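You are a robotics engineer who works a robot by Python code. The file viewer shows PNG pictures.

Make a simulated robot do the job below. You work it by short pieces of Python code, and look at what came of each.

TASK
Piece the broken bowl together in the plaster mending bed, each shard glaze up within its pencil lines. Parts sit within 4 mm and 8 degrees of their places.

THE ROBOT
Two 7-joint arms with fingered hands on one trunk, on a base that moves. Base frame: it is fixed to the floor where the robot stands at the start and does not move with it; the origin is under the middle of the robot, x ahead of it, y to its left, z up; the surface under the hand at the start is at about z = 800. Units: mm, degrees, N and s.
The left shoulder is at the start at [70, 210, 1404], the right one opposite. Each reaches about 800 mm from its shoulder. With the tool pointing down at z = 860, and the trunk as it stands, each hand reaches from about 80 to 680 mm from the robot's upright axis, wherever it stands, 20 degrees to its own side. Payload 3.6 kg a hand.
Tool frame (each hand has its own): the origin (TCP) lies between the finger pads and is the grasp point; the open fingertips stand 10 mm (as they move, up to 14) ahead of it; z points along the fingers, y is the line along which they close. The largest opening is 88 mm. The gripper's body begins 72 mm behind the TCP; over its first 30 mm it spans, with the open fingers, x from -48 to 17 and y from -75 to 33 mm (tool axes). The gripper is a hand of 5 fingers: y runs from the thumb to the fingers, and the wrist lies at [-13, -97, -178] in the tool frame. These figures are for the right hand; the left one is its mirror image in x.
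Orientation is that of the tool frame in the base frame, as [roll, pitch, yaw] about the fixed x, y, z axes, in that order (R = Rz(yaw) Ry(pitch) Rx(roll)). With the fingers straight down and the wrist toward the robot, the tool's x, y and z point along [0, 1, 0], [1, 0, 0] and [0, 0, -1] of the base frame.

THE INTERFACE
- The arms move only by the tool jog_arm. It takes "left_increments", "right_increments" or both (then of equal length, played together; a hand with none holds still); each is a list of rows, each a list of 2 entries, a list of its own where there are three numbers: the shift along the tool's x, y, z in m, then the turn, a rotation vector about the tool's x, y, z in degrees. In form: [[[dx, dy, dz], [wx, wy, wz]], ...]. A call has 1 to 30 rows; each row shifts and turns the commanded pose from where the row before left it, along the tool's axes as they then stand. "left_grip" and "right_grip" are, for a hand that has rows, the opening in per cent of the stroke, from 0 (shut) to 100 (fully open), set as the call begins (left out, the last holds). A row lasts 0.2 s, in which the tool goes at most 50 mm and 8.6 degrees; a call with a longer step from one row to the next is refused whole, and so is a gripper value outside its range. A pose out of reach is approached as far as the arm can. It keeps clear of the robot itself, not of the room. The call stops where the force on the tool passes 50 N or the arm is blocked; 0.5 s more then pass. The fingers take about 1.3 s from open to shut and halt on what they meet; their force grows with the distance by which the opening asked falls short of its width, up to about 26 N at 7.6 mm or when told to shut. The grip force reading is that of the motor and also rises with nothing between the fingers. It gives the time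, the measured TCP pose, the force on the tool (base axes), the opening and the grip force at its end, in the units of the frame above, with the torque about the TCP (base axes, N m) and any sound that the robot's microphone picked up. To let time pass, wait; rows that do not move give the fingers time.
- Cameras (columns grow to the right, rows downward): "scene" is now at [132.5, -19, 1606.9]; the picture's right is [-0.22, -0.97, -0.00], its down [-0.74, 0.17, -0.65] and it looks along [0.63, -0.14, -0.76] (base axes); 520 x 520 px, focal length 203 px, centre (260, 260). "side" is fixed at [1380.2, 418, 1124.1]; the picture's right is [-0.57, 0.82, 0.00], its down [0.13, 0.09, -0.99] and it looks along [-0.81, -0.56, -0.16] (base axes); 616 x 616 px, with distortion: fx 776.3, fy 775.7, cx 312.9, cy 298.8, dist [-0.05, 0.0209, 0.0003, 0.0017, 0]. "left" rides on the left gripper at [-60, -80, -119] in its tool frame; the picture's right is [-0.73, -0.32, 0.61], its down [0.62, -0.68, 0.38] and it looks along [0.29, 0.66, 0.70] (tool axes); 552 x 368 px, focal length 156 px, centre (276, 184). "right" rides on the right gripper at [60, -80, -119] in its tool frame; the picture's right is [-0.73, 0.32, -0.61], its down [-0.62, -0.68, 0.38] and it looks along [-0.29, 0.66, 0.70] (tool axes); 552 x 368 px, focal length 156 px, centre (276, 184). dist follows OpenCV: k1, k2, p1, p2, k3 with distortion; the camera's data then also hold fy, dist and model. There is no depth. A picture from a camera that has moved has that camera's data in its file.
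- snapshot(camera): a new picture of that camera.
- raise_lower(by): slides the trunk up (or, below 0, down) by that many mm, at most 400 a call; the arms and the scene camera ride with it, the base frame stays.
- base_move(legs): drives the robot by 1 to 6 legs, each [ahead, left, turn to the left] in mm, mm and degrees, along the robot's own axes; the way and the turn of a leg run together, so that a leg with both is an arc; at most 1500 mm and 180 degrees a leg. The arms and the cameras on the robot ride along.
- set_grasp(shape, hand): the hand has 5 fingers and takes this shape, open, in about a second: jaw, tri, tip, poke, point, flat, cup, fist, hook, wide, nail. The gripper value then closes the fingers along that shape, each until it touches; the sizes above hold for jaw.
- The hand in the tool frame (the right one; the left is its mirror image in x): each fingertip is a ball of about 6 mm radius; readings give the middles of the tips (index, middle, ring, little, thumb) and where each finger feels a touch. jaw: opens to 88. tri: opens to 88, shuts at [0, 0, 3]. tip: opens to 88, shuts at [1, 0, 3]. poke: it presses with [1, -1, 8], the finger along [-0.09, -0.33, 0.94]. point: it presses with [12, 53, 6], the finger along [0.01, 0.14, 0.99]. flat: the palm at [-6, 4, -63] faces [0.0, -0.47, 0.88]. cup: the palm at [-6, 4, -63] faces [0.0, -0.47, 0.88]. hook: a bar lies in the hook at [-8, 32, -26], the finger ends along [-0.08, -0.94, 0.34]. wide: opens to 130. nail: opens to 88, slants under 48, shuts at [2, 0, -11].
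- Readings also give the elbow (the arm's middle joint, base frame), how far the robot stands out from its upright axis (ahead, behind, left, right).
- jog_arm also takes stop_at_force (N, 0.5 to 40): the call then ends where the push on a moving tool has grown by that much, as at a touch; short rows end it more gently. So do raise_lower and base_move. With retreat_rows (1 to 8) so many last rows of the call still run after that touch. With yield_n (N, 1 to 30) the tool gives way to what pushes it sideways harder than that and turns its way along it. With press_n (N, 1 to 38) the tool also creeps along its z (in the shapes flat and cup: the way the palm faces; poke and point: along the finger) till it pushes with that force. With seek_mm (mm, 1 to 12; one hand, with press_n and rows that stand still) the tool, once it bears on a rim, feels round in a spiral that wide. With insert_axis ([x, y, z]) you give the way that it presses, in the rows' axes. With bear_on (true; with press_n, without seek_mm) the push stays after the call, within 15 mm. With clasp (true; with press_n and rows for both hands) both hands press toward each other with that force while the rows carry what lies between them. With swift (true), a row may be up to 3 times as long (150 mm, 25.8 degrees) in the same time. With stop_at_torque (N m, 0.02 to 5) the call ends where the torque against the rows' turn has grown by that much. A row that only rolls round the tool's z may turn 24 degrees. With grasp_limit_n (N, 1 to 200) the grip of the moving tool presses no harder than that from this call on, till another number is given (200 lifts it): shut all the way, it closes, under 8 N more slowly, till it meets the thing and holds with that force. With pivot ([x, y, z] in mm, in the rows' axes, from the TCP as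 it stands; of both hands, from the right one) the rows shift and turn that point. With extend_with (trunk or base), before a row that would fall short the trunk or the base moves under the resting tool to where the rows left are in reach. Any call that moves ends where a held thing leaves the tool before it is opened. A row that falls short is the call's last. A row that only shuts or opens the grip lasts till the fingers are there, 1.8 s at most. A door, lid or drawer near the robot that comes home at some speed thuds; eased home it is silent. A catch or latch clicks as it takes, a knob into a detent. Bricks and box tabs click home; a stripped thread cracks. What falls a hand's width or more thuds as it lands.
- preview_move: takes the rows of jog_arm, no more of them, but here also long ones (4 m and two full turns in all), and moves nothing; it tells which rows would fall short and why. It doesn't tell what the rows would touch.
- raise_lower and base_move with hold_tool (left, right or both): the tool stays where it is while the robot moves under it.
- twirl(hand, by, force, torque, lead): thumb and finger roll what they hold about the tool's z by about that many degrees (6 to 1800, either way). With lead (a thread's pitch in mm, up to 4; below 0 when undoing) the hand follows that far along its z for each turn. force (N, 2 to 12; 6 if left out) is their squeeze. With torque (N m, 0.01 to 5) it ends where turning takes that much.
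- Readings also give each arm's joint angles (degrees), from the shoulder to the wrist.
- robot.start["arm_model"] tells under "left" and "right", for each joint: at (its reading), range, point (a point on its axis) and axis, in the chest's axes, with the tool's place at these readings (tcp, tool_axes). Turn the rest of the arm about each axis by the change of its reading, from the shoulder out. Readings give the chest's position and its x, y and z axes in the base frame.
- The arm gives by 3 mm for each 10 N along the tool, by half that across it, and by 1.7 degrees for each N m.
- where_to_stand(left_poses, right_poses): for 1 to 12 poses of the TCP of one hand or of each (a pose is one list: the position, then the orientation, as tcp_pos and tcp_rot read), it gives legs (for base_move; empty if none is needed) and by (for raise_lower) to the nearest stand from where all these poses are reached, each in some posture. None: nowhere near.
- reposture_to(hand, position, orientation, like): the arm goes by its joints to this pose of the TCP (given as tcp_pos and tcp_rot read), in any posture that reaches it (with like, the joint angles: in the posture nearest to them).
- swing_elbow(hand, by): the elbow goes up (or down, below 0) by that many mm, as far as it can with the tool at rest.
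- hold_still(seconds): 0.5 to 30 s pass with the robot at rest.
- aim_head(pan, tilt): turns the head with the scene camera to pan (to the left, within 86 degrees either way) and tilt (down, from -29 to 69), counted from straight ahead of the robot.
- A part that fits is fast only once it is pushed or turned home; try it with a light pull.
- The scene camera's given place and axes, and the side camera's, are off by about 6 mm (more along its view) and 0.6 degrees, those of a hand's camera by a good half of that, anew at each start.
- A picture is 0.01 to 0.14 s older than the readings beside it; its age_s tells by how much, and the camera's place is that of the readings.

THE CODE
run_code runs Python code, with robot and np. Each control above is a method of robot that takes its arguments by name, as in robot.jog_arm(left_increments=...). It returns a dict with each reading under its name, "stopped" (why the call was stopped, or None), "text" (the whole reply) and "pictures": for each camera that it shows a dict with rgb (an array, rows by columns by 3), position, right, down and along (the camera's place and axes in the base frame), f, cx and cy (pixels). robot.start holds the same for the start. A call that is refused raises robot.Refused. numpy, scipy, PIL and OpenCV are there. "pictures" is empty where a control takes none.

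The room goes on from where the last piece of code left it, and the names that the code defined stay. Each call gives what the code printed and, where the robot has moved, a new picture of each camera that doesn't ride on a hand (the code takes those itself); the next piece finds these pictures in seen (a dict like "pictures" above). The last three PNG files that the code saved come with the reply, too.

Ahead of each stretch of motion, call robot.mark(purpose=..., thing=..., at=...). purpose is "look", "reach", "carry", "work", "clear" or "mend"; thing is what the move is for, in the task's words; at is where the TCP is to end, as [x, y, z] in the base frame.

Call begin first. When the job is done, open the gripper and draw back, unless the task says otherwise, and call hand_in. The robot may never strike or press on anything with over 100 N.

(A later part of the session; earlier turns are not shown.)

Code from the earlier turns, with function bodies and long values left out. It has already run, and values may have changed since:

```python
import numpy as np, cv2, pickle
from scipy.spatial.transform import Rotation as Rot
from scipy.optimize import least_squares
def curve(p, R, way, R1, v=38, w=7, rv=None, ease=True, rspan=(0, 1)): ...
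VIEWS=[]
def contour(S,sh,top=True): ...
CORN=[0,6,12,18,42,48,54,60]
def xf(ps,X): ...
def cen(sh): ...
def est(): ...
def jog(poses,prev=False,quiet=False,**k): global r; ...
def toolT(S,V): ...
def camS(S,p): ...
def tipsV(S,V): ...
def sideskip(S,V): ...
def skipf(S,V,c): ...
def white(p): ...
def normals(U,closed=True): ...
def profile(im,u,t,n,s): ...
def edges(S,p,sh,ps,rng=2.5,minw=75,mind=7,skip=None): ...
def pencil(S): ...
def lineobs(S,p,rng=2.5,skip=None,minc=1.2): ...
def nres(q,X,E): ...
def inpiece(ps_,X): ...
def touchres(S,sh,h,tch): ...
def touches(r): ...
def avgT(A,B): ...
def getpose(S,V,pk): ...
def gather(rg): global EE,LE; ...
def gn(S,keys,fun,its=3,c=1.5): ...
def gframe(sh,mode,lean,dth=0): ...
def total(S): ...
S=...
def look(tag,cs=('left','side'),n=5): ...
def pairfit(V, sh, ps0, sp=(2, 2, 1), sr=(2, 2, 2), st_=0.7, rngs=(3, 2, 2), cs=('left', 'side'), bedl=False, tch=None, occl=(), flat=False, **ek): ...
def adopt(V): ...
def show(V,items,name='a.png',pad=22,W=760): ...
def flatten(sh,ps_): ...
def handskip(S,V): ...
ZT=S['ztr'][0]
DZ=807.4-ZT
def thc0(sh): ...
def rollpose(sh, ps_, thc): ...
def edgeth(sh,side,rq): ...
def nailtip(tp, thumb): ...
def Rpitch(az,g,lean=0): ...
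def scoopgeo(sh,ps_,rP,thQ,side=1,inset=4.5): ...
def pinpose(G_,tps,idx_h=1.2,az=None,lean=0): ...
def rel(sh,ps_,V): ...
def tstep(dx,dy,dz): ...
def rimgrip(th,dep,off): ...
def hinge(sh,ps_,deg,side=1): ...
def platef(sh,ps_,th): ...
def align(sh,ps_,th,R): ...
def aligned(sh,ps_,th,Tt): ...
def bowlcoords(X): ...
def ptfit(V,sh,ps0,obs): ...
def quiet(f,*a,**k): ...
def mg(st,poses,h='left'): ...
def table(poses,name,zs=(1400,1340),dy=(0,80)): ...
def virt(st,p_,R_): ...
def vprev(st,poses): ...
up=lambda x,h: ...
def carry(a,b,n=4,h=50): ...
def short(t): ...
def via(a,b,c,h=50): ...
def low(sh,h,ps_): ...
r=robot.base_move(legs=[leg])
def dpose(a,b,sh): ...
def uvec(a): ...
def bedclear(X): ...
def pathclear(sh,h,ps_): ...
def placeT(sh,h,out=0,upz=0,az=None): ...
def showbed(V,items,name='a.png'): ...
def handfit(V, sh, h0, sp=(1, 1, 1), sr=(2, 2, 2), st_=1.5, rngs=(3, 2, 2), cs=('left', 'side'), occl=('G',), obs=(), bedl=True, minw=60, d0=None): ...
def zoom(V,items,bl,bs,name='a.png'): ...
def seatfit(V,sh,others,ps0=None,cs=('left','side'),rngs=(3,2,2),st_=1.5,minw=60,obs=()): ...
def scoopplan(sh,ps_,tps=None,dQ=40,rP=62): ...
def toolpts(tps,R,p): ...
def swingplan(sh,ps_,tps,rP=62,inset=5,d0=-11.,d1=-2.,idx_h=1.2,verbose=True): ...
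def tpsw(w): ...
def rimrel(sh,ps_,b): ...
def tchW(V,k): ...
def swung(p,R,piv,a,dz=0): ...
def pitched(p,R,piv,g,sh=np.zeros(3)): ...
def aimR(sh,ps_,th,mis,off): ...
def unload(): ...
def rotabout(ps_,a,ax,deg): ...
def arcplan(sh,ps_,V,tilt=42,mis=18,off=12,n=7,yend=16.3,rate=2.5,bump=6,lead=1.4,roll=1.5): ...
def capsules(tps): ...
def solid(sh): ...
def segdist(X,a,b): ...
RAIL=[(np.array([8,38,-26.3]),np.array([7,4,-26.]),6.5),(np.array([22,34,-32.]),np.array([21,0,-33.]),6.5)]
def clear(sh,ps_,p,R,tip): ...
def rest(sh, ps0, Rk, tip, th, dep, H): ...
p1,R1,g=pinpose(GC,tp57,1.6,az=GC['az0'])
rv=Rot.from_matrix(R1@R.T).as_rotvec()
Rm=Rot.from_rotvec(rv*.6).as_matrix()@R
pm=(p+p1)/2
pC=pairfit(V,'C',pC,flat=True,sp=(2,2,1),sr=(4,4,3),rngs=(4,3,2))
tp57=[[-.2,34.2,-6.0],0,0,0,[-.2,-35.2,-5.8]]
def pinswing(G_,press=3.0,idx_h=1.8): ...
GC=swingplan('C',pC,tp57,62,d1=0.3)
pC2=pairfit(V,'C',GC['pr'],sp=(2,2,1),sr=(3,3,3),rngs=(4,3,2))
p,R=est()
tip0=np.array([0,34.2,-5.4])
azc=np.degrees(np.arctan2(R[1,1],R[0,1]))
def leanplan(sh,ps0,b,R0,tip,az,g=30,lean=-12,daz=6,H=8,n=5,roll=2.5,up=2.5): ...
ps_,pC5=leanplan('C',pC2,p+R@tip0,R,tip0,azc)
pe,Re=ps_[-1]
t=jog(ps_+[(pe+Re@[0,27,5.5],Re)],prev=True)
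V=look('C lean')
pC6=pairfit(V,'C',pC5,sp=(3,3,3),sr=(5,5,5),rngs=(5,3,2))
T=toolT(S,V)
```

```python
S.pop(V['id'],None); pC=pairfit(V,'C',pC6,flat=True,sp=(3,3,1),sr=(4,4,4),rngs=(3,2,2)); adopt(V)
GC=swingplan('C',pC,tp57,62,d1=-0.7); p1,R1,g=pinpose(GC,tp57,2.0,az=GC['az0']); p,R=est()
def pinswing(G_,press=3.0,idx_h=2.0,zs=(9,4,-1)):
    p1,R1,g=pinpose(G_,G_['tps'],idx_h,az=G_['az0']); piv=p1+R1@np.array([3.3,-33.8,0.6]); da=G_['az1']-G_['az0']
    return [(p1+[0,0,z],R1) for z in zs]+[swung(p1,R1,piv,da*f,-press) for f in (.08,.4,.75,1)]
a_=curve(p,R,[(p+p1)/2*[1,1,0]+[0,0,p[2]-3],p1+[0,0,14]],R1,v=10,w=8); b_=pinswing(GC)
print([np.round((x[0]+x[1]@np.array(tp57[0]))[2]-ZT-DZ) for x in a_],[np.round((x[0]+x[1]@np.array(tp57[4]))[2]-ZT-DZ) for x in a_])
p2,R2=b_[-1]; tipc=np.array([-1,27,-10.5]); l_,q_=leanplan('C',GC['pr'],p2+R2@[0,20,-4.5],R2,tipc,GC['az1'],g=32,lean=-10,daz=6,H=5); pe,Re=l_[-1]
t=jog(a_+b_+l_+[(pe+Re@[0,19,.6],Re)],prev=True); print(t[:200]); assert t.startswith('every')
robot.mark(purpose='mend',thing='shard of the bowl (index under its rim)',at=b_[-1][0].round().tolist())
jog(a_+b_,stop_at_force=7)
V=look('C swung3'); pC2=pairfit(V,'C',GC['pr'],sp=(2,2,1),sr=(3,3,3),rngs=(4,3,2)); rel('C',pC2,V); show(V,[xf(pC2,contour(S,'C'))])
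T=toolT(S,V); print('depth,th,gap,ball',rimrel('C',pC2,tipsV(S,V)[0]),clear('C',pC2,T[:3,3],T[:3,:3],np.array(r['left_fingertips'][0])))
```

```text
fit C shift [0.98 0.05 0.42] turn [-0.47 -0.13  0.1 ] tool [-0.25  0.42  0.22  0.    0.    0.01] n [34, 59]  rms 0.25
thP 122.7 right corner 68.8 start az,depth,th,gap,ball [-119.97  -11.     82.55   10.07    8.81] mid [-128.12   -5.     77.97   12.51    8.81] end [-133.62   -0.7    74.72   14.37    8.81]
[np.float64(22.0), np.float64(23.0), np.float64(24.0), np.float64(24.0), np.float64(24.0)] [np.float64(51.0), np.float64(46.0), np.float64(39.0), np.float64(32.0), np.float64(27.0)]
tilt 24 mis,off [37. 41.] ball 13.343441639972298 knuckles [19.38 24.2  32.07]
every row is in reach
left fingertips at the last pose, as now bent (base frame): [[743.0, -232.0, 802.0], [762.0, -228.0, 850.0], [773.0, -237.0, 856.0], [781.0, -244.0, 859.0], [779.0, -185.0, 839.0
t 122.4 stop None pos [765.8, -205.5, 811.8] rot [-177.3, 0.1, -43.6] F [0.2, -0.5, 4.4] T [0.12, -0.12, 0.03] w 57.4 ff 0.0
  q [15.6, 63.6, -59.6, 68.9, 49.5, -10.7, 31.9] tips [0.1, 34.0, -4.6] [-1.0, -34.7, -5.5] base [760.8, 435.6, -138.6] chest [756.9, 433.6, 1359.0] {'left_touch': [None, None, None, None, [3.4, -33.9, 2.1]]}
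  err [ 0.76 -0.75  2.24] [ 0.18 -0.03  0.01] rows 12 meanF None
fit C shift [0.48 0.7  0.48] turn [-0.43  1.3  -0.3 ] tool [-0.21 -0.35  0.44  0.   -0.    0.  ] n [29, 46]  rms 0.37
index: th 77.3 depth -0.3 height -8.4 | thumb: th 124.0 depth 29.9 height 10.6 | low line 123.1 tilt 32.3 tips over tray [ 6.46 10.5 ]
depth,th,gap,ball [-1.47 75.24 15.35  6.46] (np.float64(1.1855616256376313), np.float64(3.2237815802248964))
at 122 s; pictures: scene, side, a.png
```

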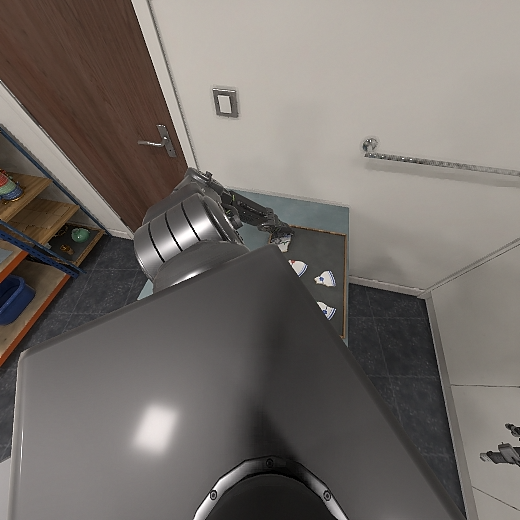

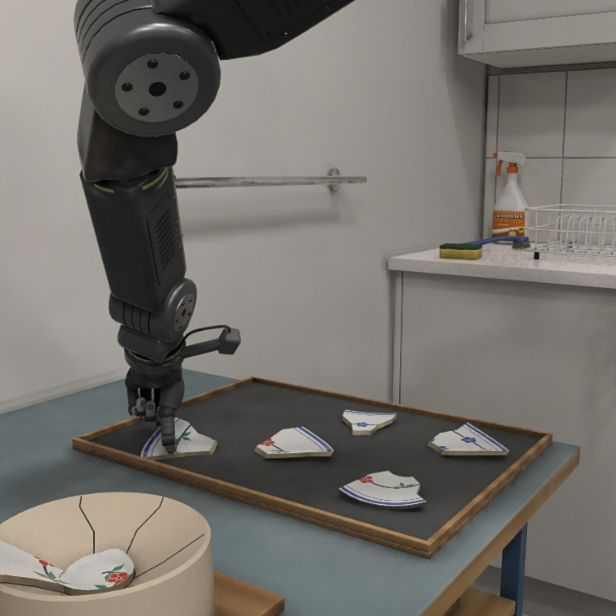

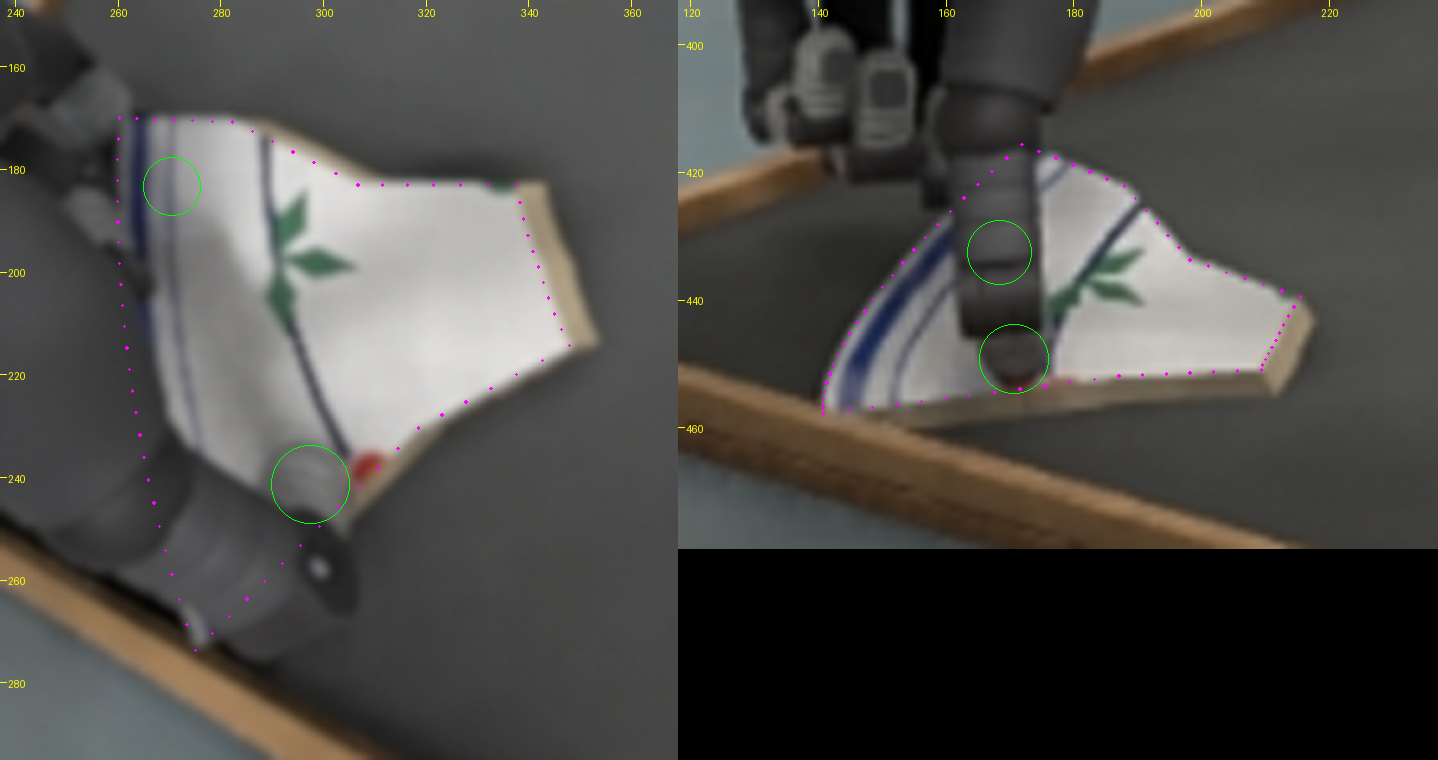

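```python
adopt(V); p,R=est()
def tuckrows(p,R): return [(p+R@np.array([0,y,z]),R@Rot.from_euler('x',g,degrees=True).as_matrix()) for y,z,g in ((-3,2.0,-1.0),(-5.5,2.9,-1.6),(-7,2.9,-1.6))]
cmds=tuckrows(p,R)
robot.mark(purpose='reach',thing='shard of the bowl (index under its rim)',at=cmds[-1][0].round().tolist())
jog(cmds,left_grip=40,grasp_limit_n=4)
V=look('C tuck4'); pC3=pairfit(V,'C',pC2,sp=(3,3,2),sr=(4,4,4),rngs=(5,3,2)); rel('C',pC3,V); show(V,[xf(pC3,contour(S,'C'))])
T=toolT(S,V); print('depth,th,gap,ball',rimrel('C',pC3,tipsV(S,V)[0]),clear('C',pC3,T[:3,3],T[:3,:3],np.array(r['left_fingertips'][0])))
```

```text
t 123.5 stop None pos [770.8, -199.6, 808.7] rot [-178.9, 0.1, -43.8] F [-0.1, -1.0, 2.1] T [0.07, -0.1, -0.05] w 46.2 ff 3.6
  q [10.0, 63.0, -53.3, 70.0, 43.1, -9.7, 35.4] tips [0.4, 28.3, -8.4] [-0.2, -28.3, -9.6] base [760.8, 435.6, -138.6] chest [756.9, 433.2, 1359.0] {'left_touch': [[-0.5, 30.7, -17.2], None, None, None, [2.8, -23.8, -3.0]]}
  err [0.55 0.7  0.46] [ 0.1  -0.02 -0.2 ] rows 3 meanF None
fit C shift [1.55 3.84 2.61] turn [-3.66  2.99 -2.29] tool [-0.12 -0.24  0.05 -0.   -0.   -0.  ] n [29, 43]  rms 0.44
index: th 83.3 depth 3.7 height -7.4 | thumb: th 121.3 depth 28.2 height 10.3 | low line 132.0 tilt 31.8 tips over tray [ 8.78 11.03]
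depth,th,gap,ball [ 2.39 81.1  17.5   8.78] (np.float64(1.1738188067739088), np.float64(-1.5455709073269785))
at 124 s; pictures: scene, side, a.png
```

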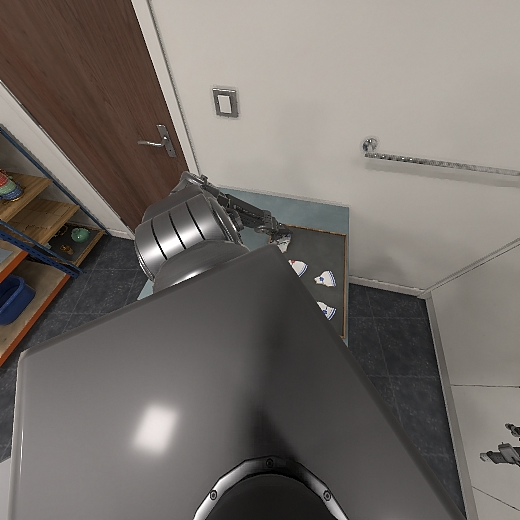

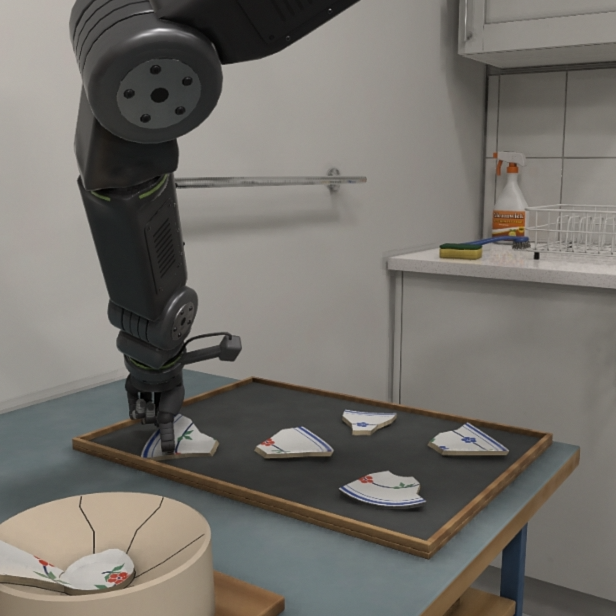

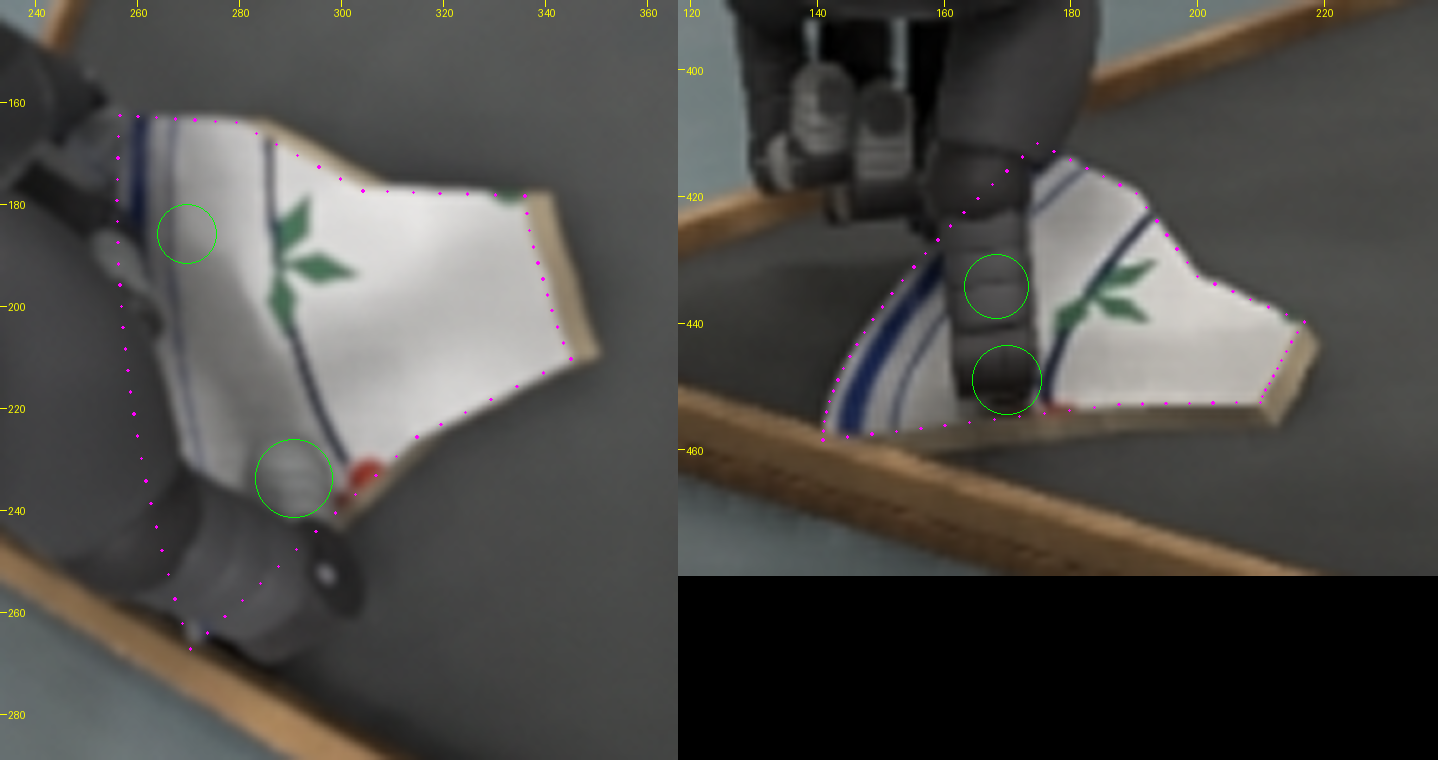

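```python
adopt(V); p,R=est(); azc=np.degrees(np.arctan2(R[1,1],R[0,1])); tipc=np.array([-.3,28.8,-10.1])
l_,pC5=leanplan('C',pC3,p+R@np.array([0,28.5,-8.8]),R,tipc,azc,g=20,lean=0,daz=0,H=1.5,n=4,roll=2.,up=1.5); unload()
assert jog(l_,prev=True).startswith('every')
robot.mark(purpose='reach',thing='shard of the bowl (raise its rim on the index)',at=l_[-1][0].round().tolist())
jog(l_,left_grip=55,grasp_limit_n=4)
V=look('C lean2'); pC6=pairfit(V,'C',pC5,sp=(3,3,3),sr=(5,5,5),rngs=(5,3,2)); rel('C',pC6,V); show(V,[xf(pC6,contour(S,'C'))]); print(align('C',pC6,83,est()[1]))
T=toolT(S,V); print(clear('C',pC6,T[:3,3],T[:3,:3],np.array(r['left_fingertips'][0])))
```

```text
tilt 26 mis,off [45. 54.] ball 12.254405115409554 knuckles [24.33 31.06 39.77]
t 125.0 stop None pos [775.7, -197.2, 821.5] rot [-160.1, 0.1, -43.6] F [-0.4, 0.5, 0.7] T [-0.02, 0.01, -0.01] w 47.9 ff 0.1
  q [30.1, 63.5, -71.4, 65.6, 77.2, -29.9, 9.6] tips [0.2, 30.3, -10.8] [1.3, -31.3, -10.9] base [760.8, 435.6, -138.6] chest [757.9, 432.6, 1358.6] {'left_touch': [[1.1, 28.8, -14.2], [6.9, 32.3, -20.0], None, None, None]}
  err [1.86 0.08 1.49] [-0.    0.14  0.06] rows 4 meanF None
fit C shift [ 0.39 -3.97  3.68] turn [ 9.24  3.47 -5.32] tool [ 0.15 -0.06 -0.09 -0.    0.    0.  ] n [27, 50]  rms 0.56
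index: th 85.1 depth 5.7 height -3.6 | thumb: th 126.2 depth 34.8 height 28.5 | low line 128.0 tilt 40.8 tips over tray [12.66 33.8 ]
(np.float64(51.85446177900416), np.float64(57.776550287399985))
(np.float64(-1.986215014372831), np.float64(-2.4334519246140784))
at 125 s; pictures: scene, side, a.png
```

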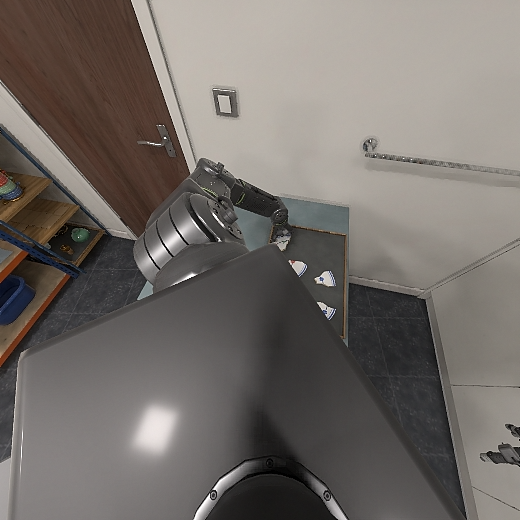

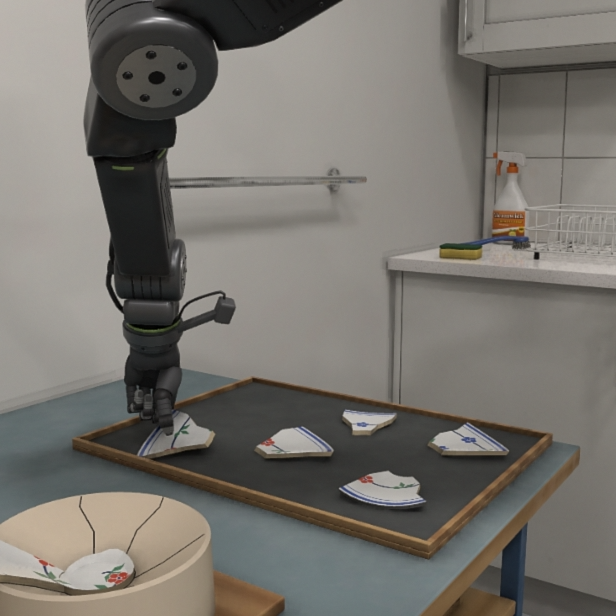

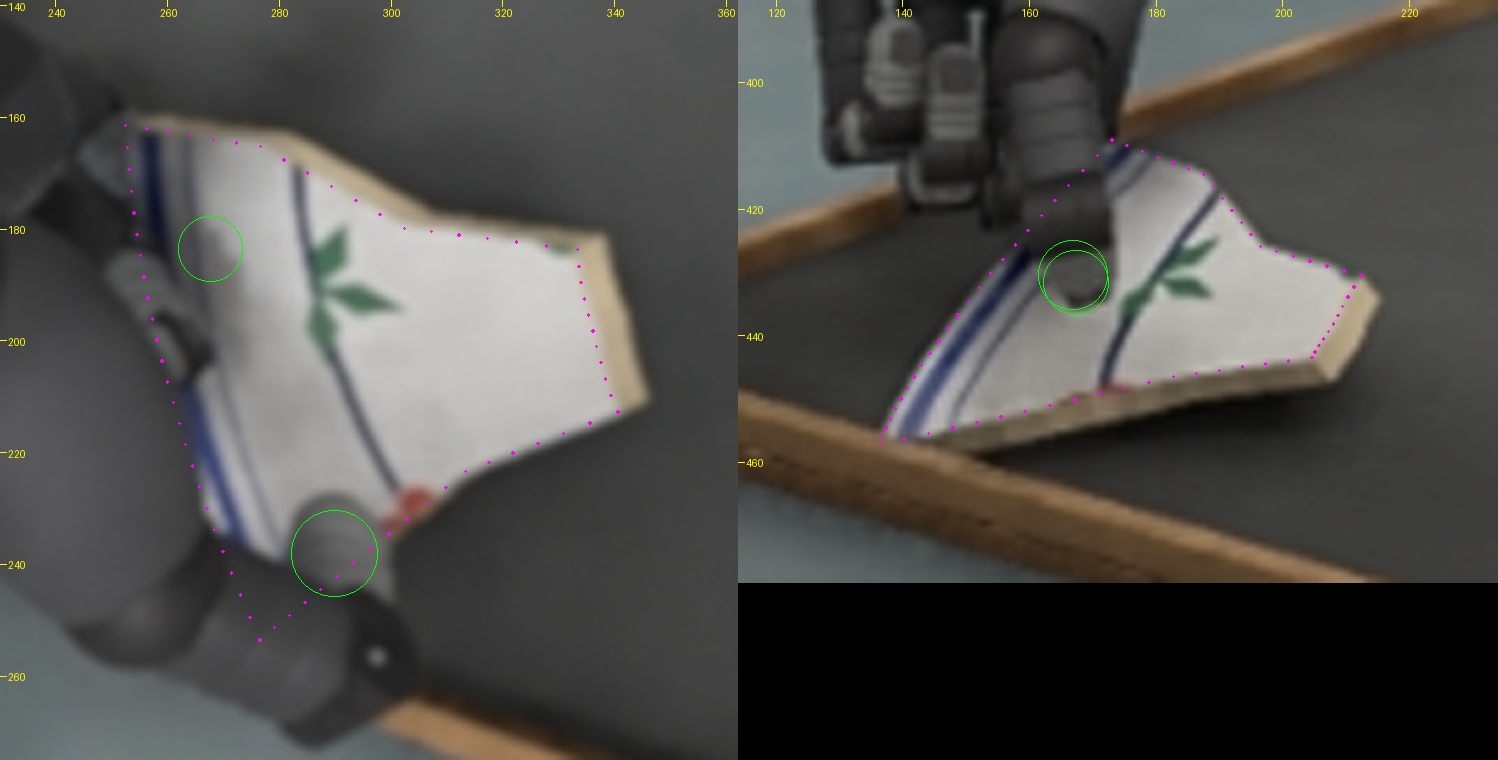

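```python
adopt(V); p,R=est(); tipc=np.array([.2,29.5,-10.5]); b=p+R@tipc; azc=np.degrees(np.arctan2(R[1,1],R[0,1]))
Cb=contour(S,'C',False); a_=xf(pC6,Cb[[42]])[0]; b_=b-[0,0,DZ-5.4]; ax=(b_-a_)/np.linalg.norm(b_-a_)
dd=min((least_squares(lambda d:[xf(rotabout(pC6,a_,ax,d[0]),Cb)[48:61,2].min()-ZT],[s*8.]).x[0] for s in (1,-1)),key=abs); pCd=rotabout(pC6,a_,ax,dd); print(dd); rel('C',pCd,V)
l_,pC5=leanplan('C',pCd,b,R,tipc,azc,g=33,lean=-15,daz=6,H=7,n=4,roll=1.,up=0); pe,Re=l_[-1]
print(clear('C',pC5,pe,Re,tipc))
t=jog(l_+[(pe+Re@[0,22,.6],Re)],prev=True); print(t[:200]); assert t.startswith('every')
robot.mark(purpose='reach',thing='shard of the bowl (raise its rim on the index)',at=l_[-1][0].round().tolist())
jog(l_)
V=look('C lean3'); pC7=pairfit(V,'C',pC5,sp=(3,3,3),sr=(6,6,6),rngs=(6,4,3,2)); rel('C',pC7,V); show(V,[xf(pC7,contour(S,'C'))]); print(align('C',pC7,83,est()[1]))
T=toolT(S,V); print(clear('C',pC7,T[:3,3],T[:3,:3],np.array(r['left_fingertips'][0])),(xf(pC7,Cb)[:,2]-ZT)[CORN])
```

```text
10.629344132791408
index: th 84.9 depth 6.7 height -3.7 | thumb: th 125.1 depth 29.8 height 33.4 | low line 135.3 tilt 31.4 tips over tray [12.66 33.8 ]
tilt 32 mis,off [29. 33.] ball 19.881506723154303 knuckles [26.36 30.12 37.06]
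(np.float64(-2.673721364326205), np.float64(-2.239791241308402))
every row is in reach
left fingertips at the last pose, as now bent (base frame): [[743.0, -233.0, 814.0], [764.0, -228.0, 854.0], [775.0, -239.0, 859.0], [784.0, -246.0, 862.0], [775.0, -192.0, 848.0
t 126.5 stop None pos [771.7, -192.3, 834.1] rot [-146.0, 12.5, -29.6] F [0.5, -0.1, 0.1] T [0.02, 0.0, 0.0] w 46.7 ff 0.1
  q [32.9, 57.0, -64.2, 48.0, 100.8, -49.8, -4.6] tips [-0.5, 28.7, -10.9] [1.3, -31.3, -10.9] base [760.8, 435.6, -138.6] chest [758.0, 432.6, 1358.6] {'left_touch': [[1.9, 27.5, -13.9], [7.0, 29.8, -20.0], None, None, None]}
  err [ 0.5   0.15 -0.79] [ 0.06 -0.07 -0.3 ] rows 4 meanF None
fit C shift [-5.71 -1.62  5.01] turn [ 18.35   3.38 -12.17] tool [ 0.06  0.05  0.01  0.   -0.    0.  ] n [1, 25]  rms 1.25
index: th 91.3 depth 8.3 height 4.7 | thumb: th 124.8 depth 47.1 height 41.7 | low line 131.5 tilt 47.5 tips over tray [20.64 52.99]
(np.float64(48.65256939875791), np.float64(33.3211905261209))
(np.float64(-5.288958893238132), np.float64(3.3324304774607487)) [30.02 29.18 35.56 35.74 -0.05  6.81 14.12 20.64]
at 127 s; pictures: scene, side, a.png
```

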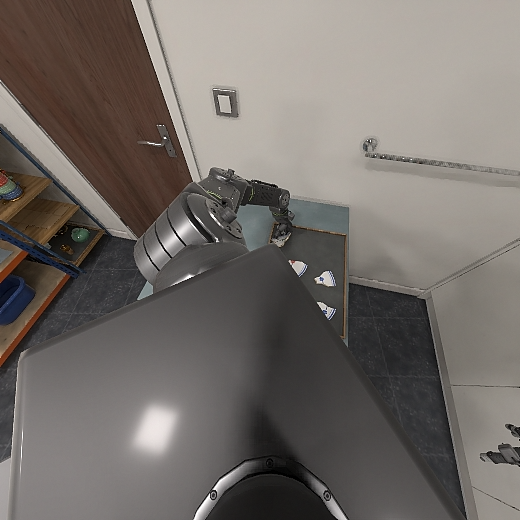

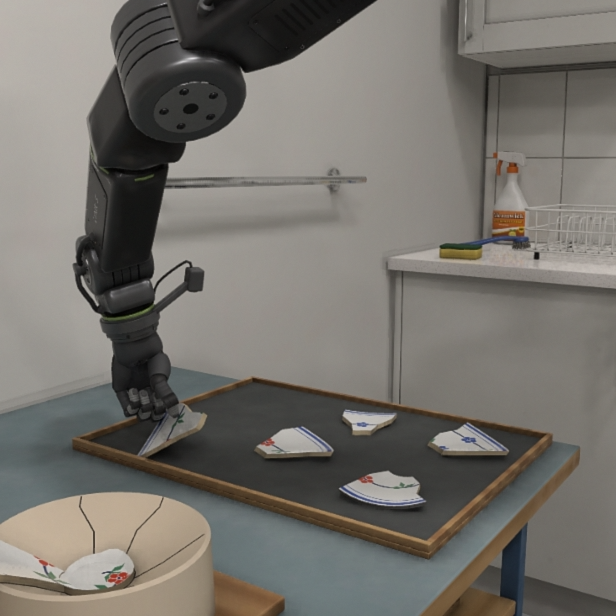

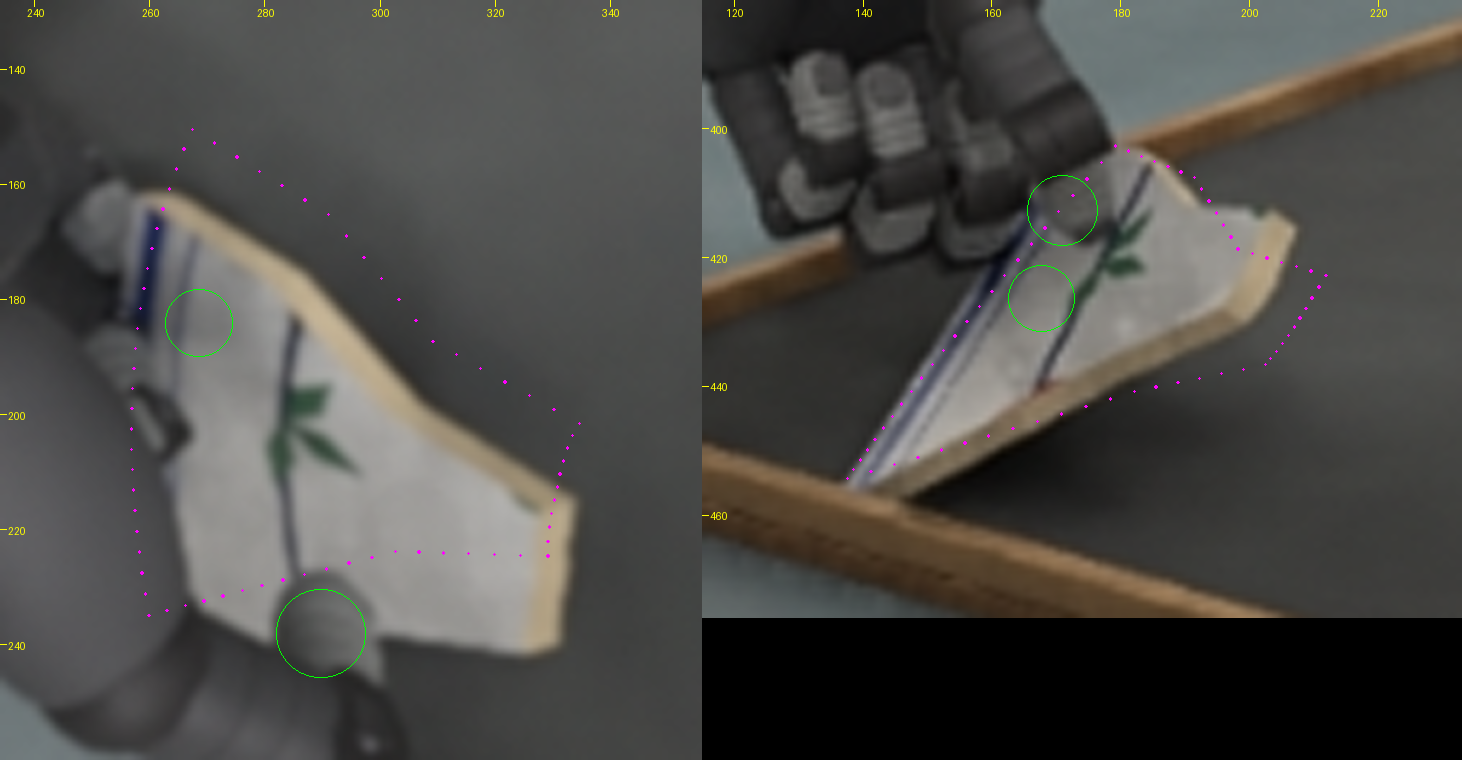

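```python
S.pop(V['id'],None)
g2=ptfit(V,'C',pC6,[('left','Ri',(328.5,216.9)),('left','Li',(324.5,241.2)),('left','Rr',(257.4,163.8)),('side','Lr',(136.8,455.6)),('side','Li',(196.2,427.3)),('side','Ri',(202.8,413))])
pC7=pairfit(V,'C',g2,sp=(3,3,3),sr=(4,4,4),rngs=(3,2,2)); rel('C',pC7,V); show(V,[xf(pC7,contour(S,'C'))]); print(align('C',pC7,83,est()[1]))
T=toolT(S,V); print(clear('C',pC7,T[:3,3],T[:3,:3],np.array(r['left_fingertips'][0])),(xf(pC7,Cb)[:,2]-ZT)[CORN])
for k in (0,1): print(bowlcoords(inpiece(pC7,tchW(V,k)-[0,0,DZ])))
for tag,q_ in (('C arc',None),('C lean2',pC6),('C lean3',pC7)):
    if q_ is None: continue
    W_=[v for v in VIEWS if v['tag']==tag][-1]; T=toolT(S,W_); print(tag,'s,t,n in tool',[T[:3,:3].T@v for v in platef('C',q_,84)],'com',T[:3,:3].T@(xf(q_,cen('C')[None])[0]+[0,0,DZ]-T[:3,3]),'down',T[:3,:3].T@[0,0,-1.])
print(r['left_fingertips'])
```

```text
pt res [ 1.1  -0.22  2.03 -0.51 -0.32 -1.08 -2.66  1.89 -1.41 -0.11 -0.43 -0.73]
fit C shift [-2.52 -0.04 -1.27] turn [ 0.62  0.15 -1.29] tool [-2.6   0.51  0.17 -0.   -0.01 -0.01] n [28, 46]  rms 0.78
index: th 85.8 depth 6.4 height -4.1 | thumb: th 104.5 depth 53.6 height 29.3 | low line 130.8 tilt 59.3 tips over tray [20.8  53.14]
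(np.float64(56.08575459096096), np.float64(41.946074208821365))
(np.float64(-1.5051961165535266), np.float64(-2.0557638173534754)) [45.4  40.67 44.32 40.64 -0.22 11.39 23.63 34.89]
[[85.9   5.25 -0.21 85.15 40.03]]
[[85.72 -1.09  5.1  87.75 47.88]]
C lean2 s,t,n in tool [array([ 0.73,  0.65, -0.23]), array([ 0.61, -0.45,  0.65]), array([ 0.31, -0.61, -0.73])] com [-7.18  1.72 -1.83] down [0.   0.34 0.94]
C lean3 s,t,n in tool [array([ 0.42,  0.82, -0.38]), array([ 0.77, -0.1 ,  0.63]), array([ 0.49, -0.56, -0.67])] com [3.49 1.54 0.84] down [0.22 0.55 0.81]
[[-0.5, 28.7, -10.9], [7.2, -4.6, -40.0], [21.2, -5.9, -46.7], [31.1, -6.9, -52.0], [1.3, -31.3, -10.9]]
at 127 s; pictures: a.png
```

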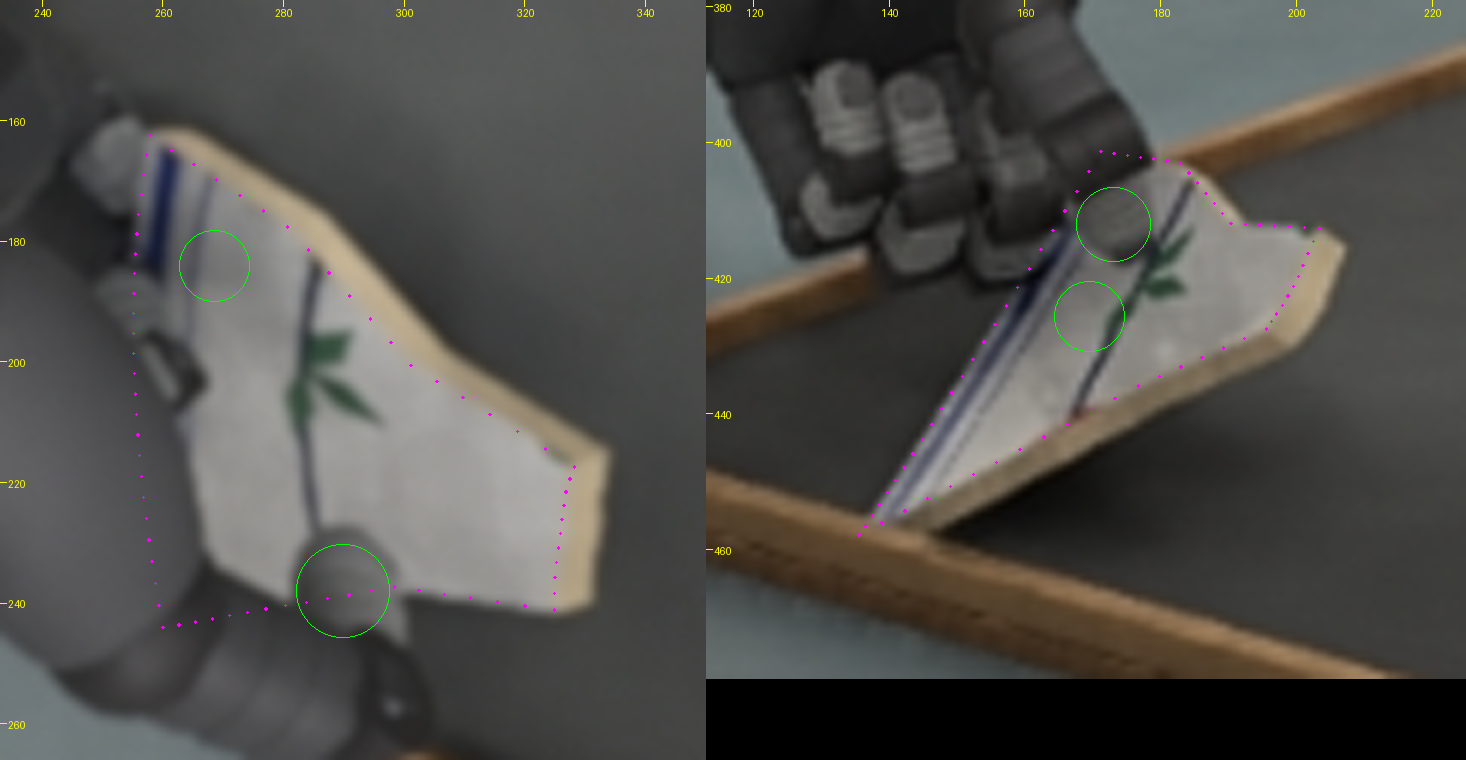

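```python
S[V['id']]=np.zeros(6); p,R=est()
ps_=[(p+R@np.array([0,y,0.0]),R) for y in (3,5.6,8.1,10.4,12)]
t=jog(ps_+[(p+R@[0,22,0],R)],prev=True); print(t[:100]); assert t.startswith('every')
robot.mark(purpose='reach',thing='shard of the bowl (pinch its rim)',at=ps_[-1][0].round().tolist())
jog(ps_,left_grip=25,grasp_limit_n=4)
V=look('C half'); pC8=pairfit(V,'C',pC7,sp=(4,4,4),sr=(8,8,8),rngs=(6,4,3,2)); rel('C',pC8,V); show(V,[xf(pC8,contour(S,'C'))]); print(align('C',pC8,85,est()[1]))
```

```text
every row is in reach
left fingertips at the last pose, as now bent (base frame): [[744.0, -232.0, 8
t 128.2 stop None pos [765.4, -200.1, 827.4] rot [-146.1, 12.5, -29.7] F [0.0, -0.1, -0.2] T [-0.02, -0.02, -0.05] w 31.4 ff 3.6
  q [34.8, 53.0, -63.5, 40.6, 101.0, -51.4, -8.5] tips [-1.5, 21.1, -11.5] [-0.2, -20.0, -12.9] base [760.8, 435.6, -138.6] chest [757.8, 432.5, 1358.6] {'left_touch': [[0.7, 21.2, -14.8], [6.8, 24.4, -20.5], None, None, None]}
  err [-0.04  0.17 -0.81] [-0.06  0.03 -0.28] rows 5 meanF None
fit C shift [ 3.48 -6.68 -1.22] turn [ 4.65 -2.26 -9.83] tool [-0.2   0.16  0.06 -0.   -0.01 -0.  ] n [23, 32]  rms 0.80
index: th 84.6 depth 6.3 height -3.4 | thumb: th 89.3 depth 42.8 height 14.9 | low line 126.1 tilt 62.4 tips over tray [18.6  41.86]
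(np.float64(66.12919593343767), np.float64(37.49155246354441))
at 128 s; pictures: scene, side, a.png
```

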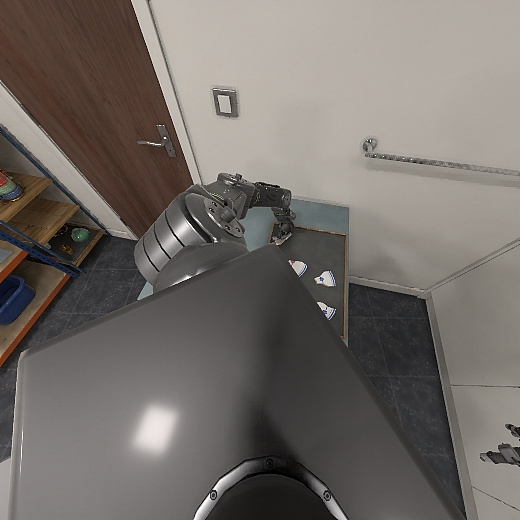

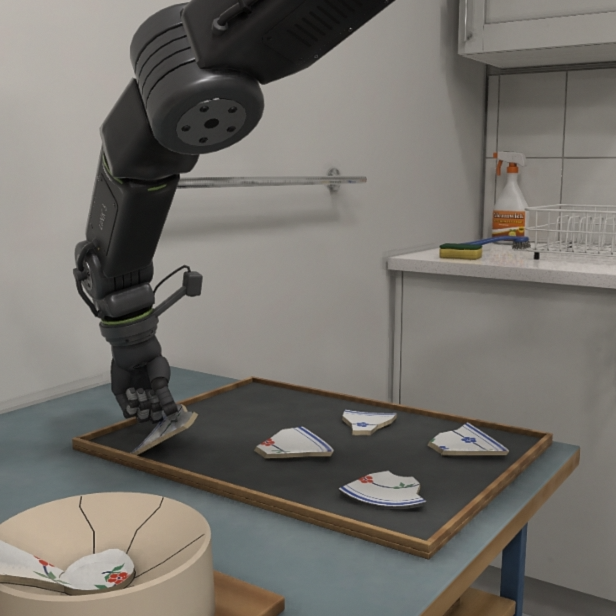

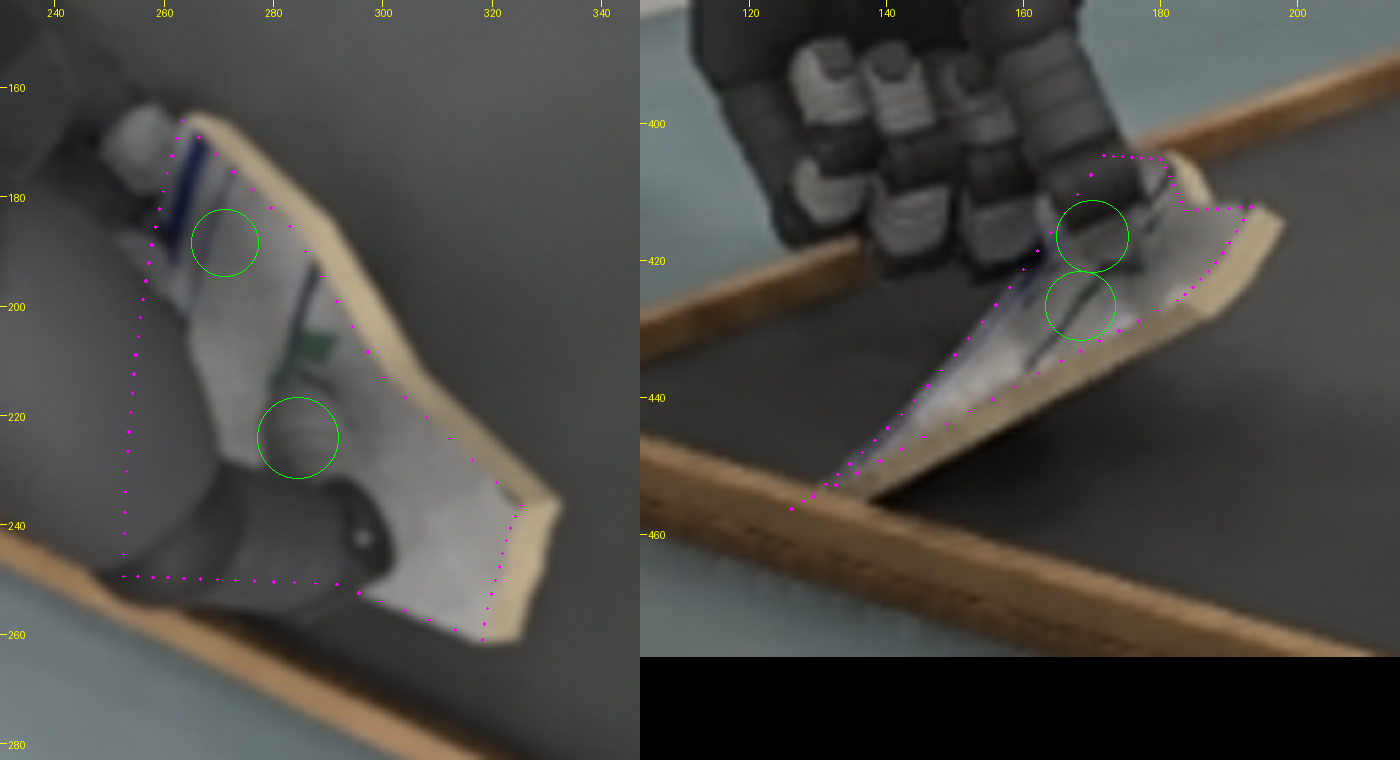

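```python
p,R=est()
ps_=[(p+R@np.array([0,y,0.0])+[0,0,u],R) for y,u in ((3.5,.5),(7,1),(10,1.5),(12.5,2),(14,2))]
t=jog(ps_,prev=True); print(t[:30]); assert t.startswith('every')
robot.mark(purpose='reach',thing='shard of the bowl (pinch its rim)',at=ps_[-1][0].round().tolist())
jog(ps_,left_grip=0,grasp_limit_n=7)
V=look('C closed'); show(V,[xf(pC8,contour(S,'C'))],pad=30)
```

```text
every row is in reach
left fin
t 129.6 stop stopped in row 4 (left hand): the held thing left the tool; the commanded pose is now the measured one pos [762.7, -204.0, 825.0] rot [-146.1, 12.5, -29.7] F [-1.7, -0.5, -0.2] T [-0.01, 0.02, -0.03] w 10.5 ff 7.0
  q [35.9, 50.7, -63.0, 36.4, 101.0, -52.3, -10.7] tips [-3.5, 9.7, -12.7] [-2.2, -8.5, -13.0] base [760.8, 435.6, -138.6] chest [757.8, 432.5, 1358.6] {'left_touch': [[-1.5, 6.2, -13.8], None, None, None, [-6.8, -4.4, -7.0]]}
  err [4.7  5.53 2.83] [-0.03  0.02 -0.2 ] rows 5 meanF None
at 130 s; pictures: scene, side, a.png
```

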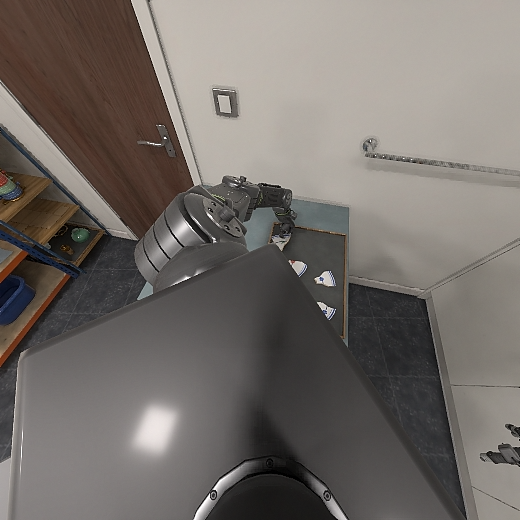

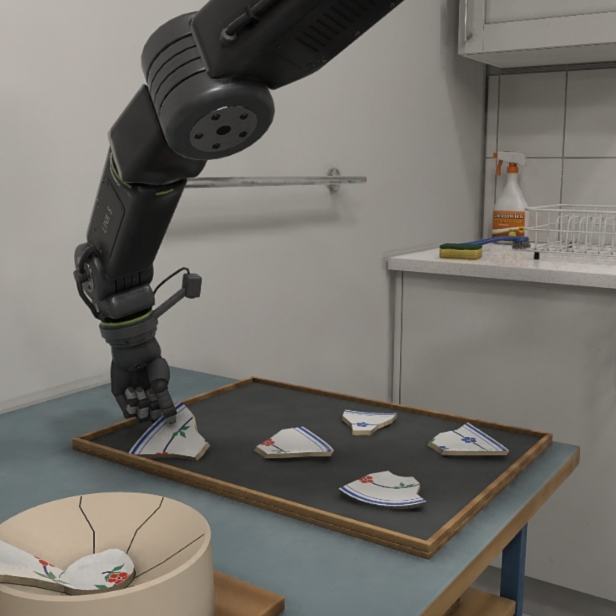

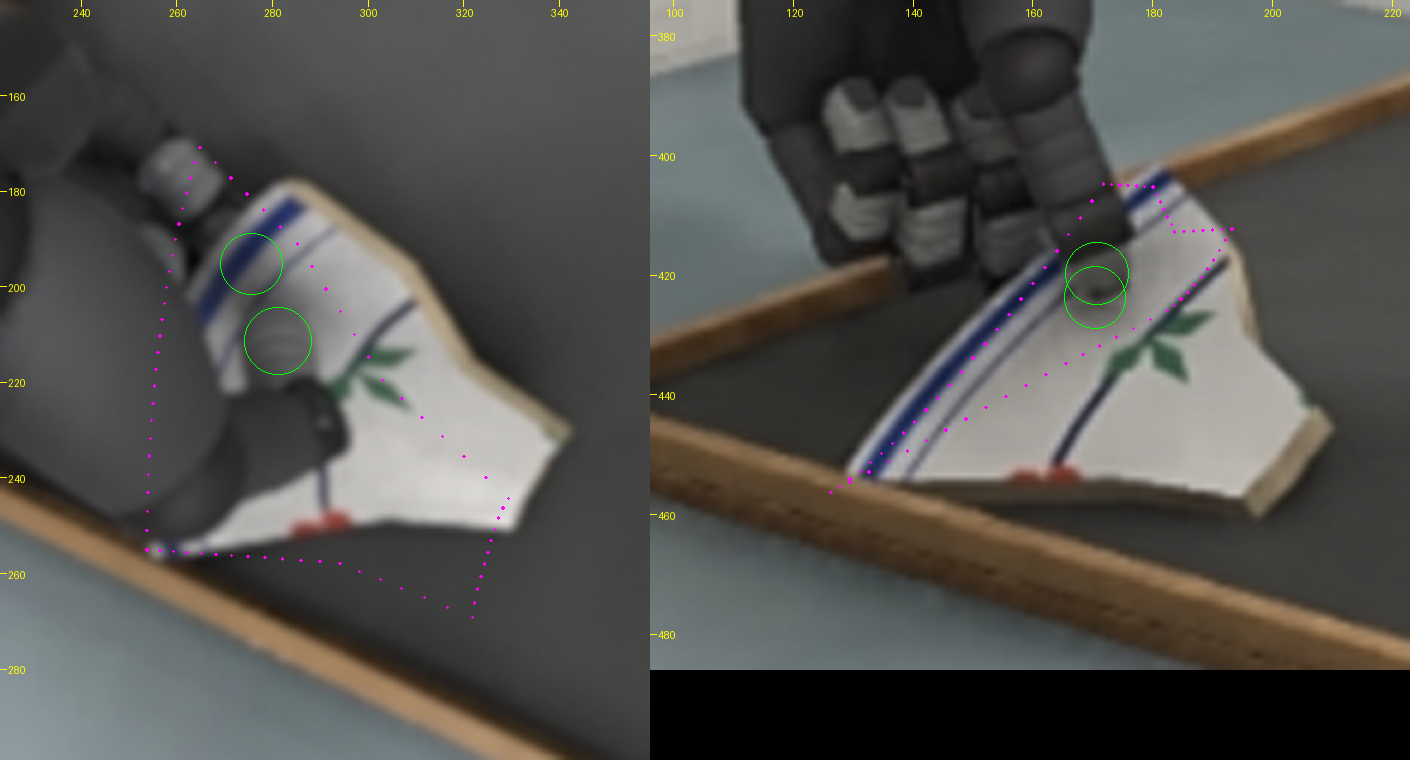

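```python
g2=ptfit(V,'C',pC5,[('left','Ri',(340,232.2)),('left','Li',(330.4,250.6)),('left','Rr',(281.6,178.4)),('side','Rr',(181.1,401.4)),('side','Li',(195,456.9)),('side','Ri',(207.2,442.5))])
pC9=pairfit(V,'C',g2,sp=(3,3,3),sr=(4,4,4),rngs=(3,2,2)); rel('C',pC9,V); show(V,[xf(pC9,contour(S,'C'))]); print(align('C',pC9,85,est()[1]),(xf(pC9,Cb)[:,2]-ZT)[CORN])
for k in (0,4): print(bowlcoords(inpiece(pC9,tchW(V,k)-[0,0,DZ])))
```

```text
pt res [ 0.71 -0.14 -0.21 -0.09 -0.13  0.01 -0.1   0.03 -0.56 -0.14  0.14  0.25]
fit C shift [-1.08  0.15 -0.64] turn [ 1.37  3.24 -1.82] tool [-0.34  0.32  0.1  -0.01 -0.01 -0.  ] n [36, 53]  rms 0.63
index: th 85.1 depth 5.3 height -4.3 | thumb: th 85.4 depth 14.8 height 11.3 | low line 154.6 tilt 33.4 tips over tray [23.31 33.19]
(np.float64(33.6455033049061), np.float64(20.354224541652517)) [11.34 19.12 32.99 42.    0.3   0.81  1.45  0.29]
[[86.02  5.82 -0.42 84.78 39.55]]
[[83.86 18.49  3.75 71.81 36.44]]
at 130 s; pictures: a.png
```

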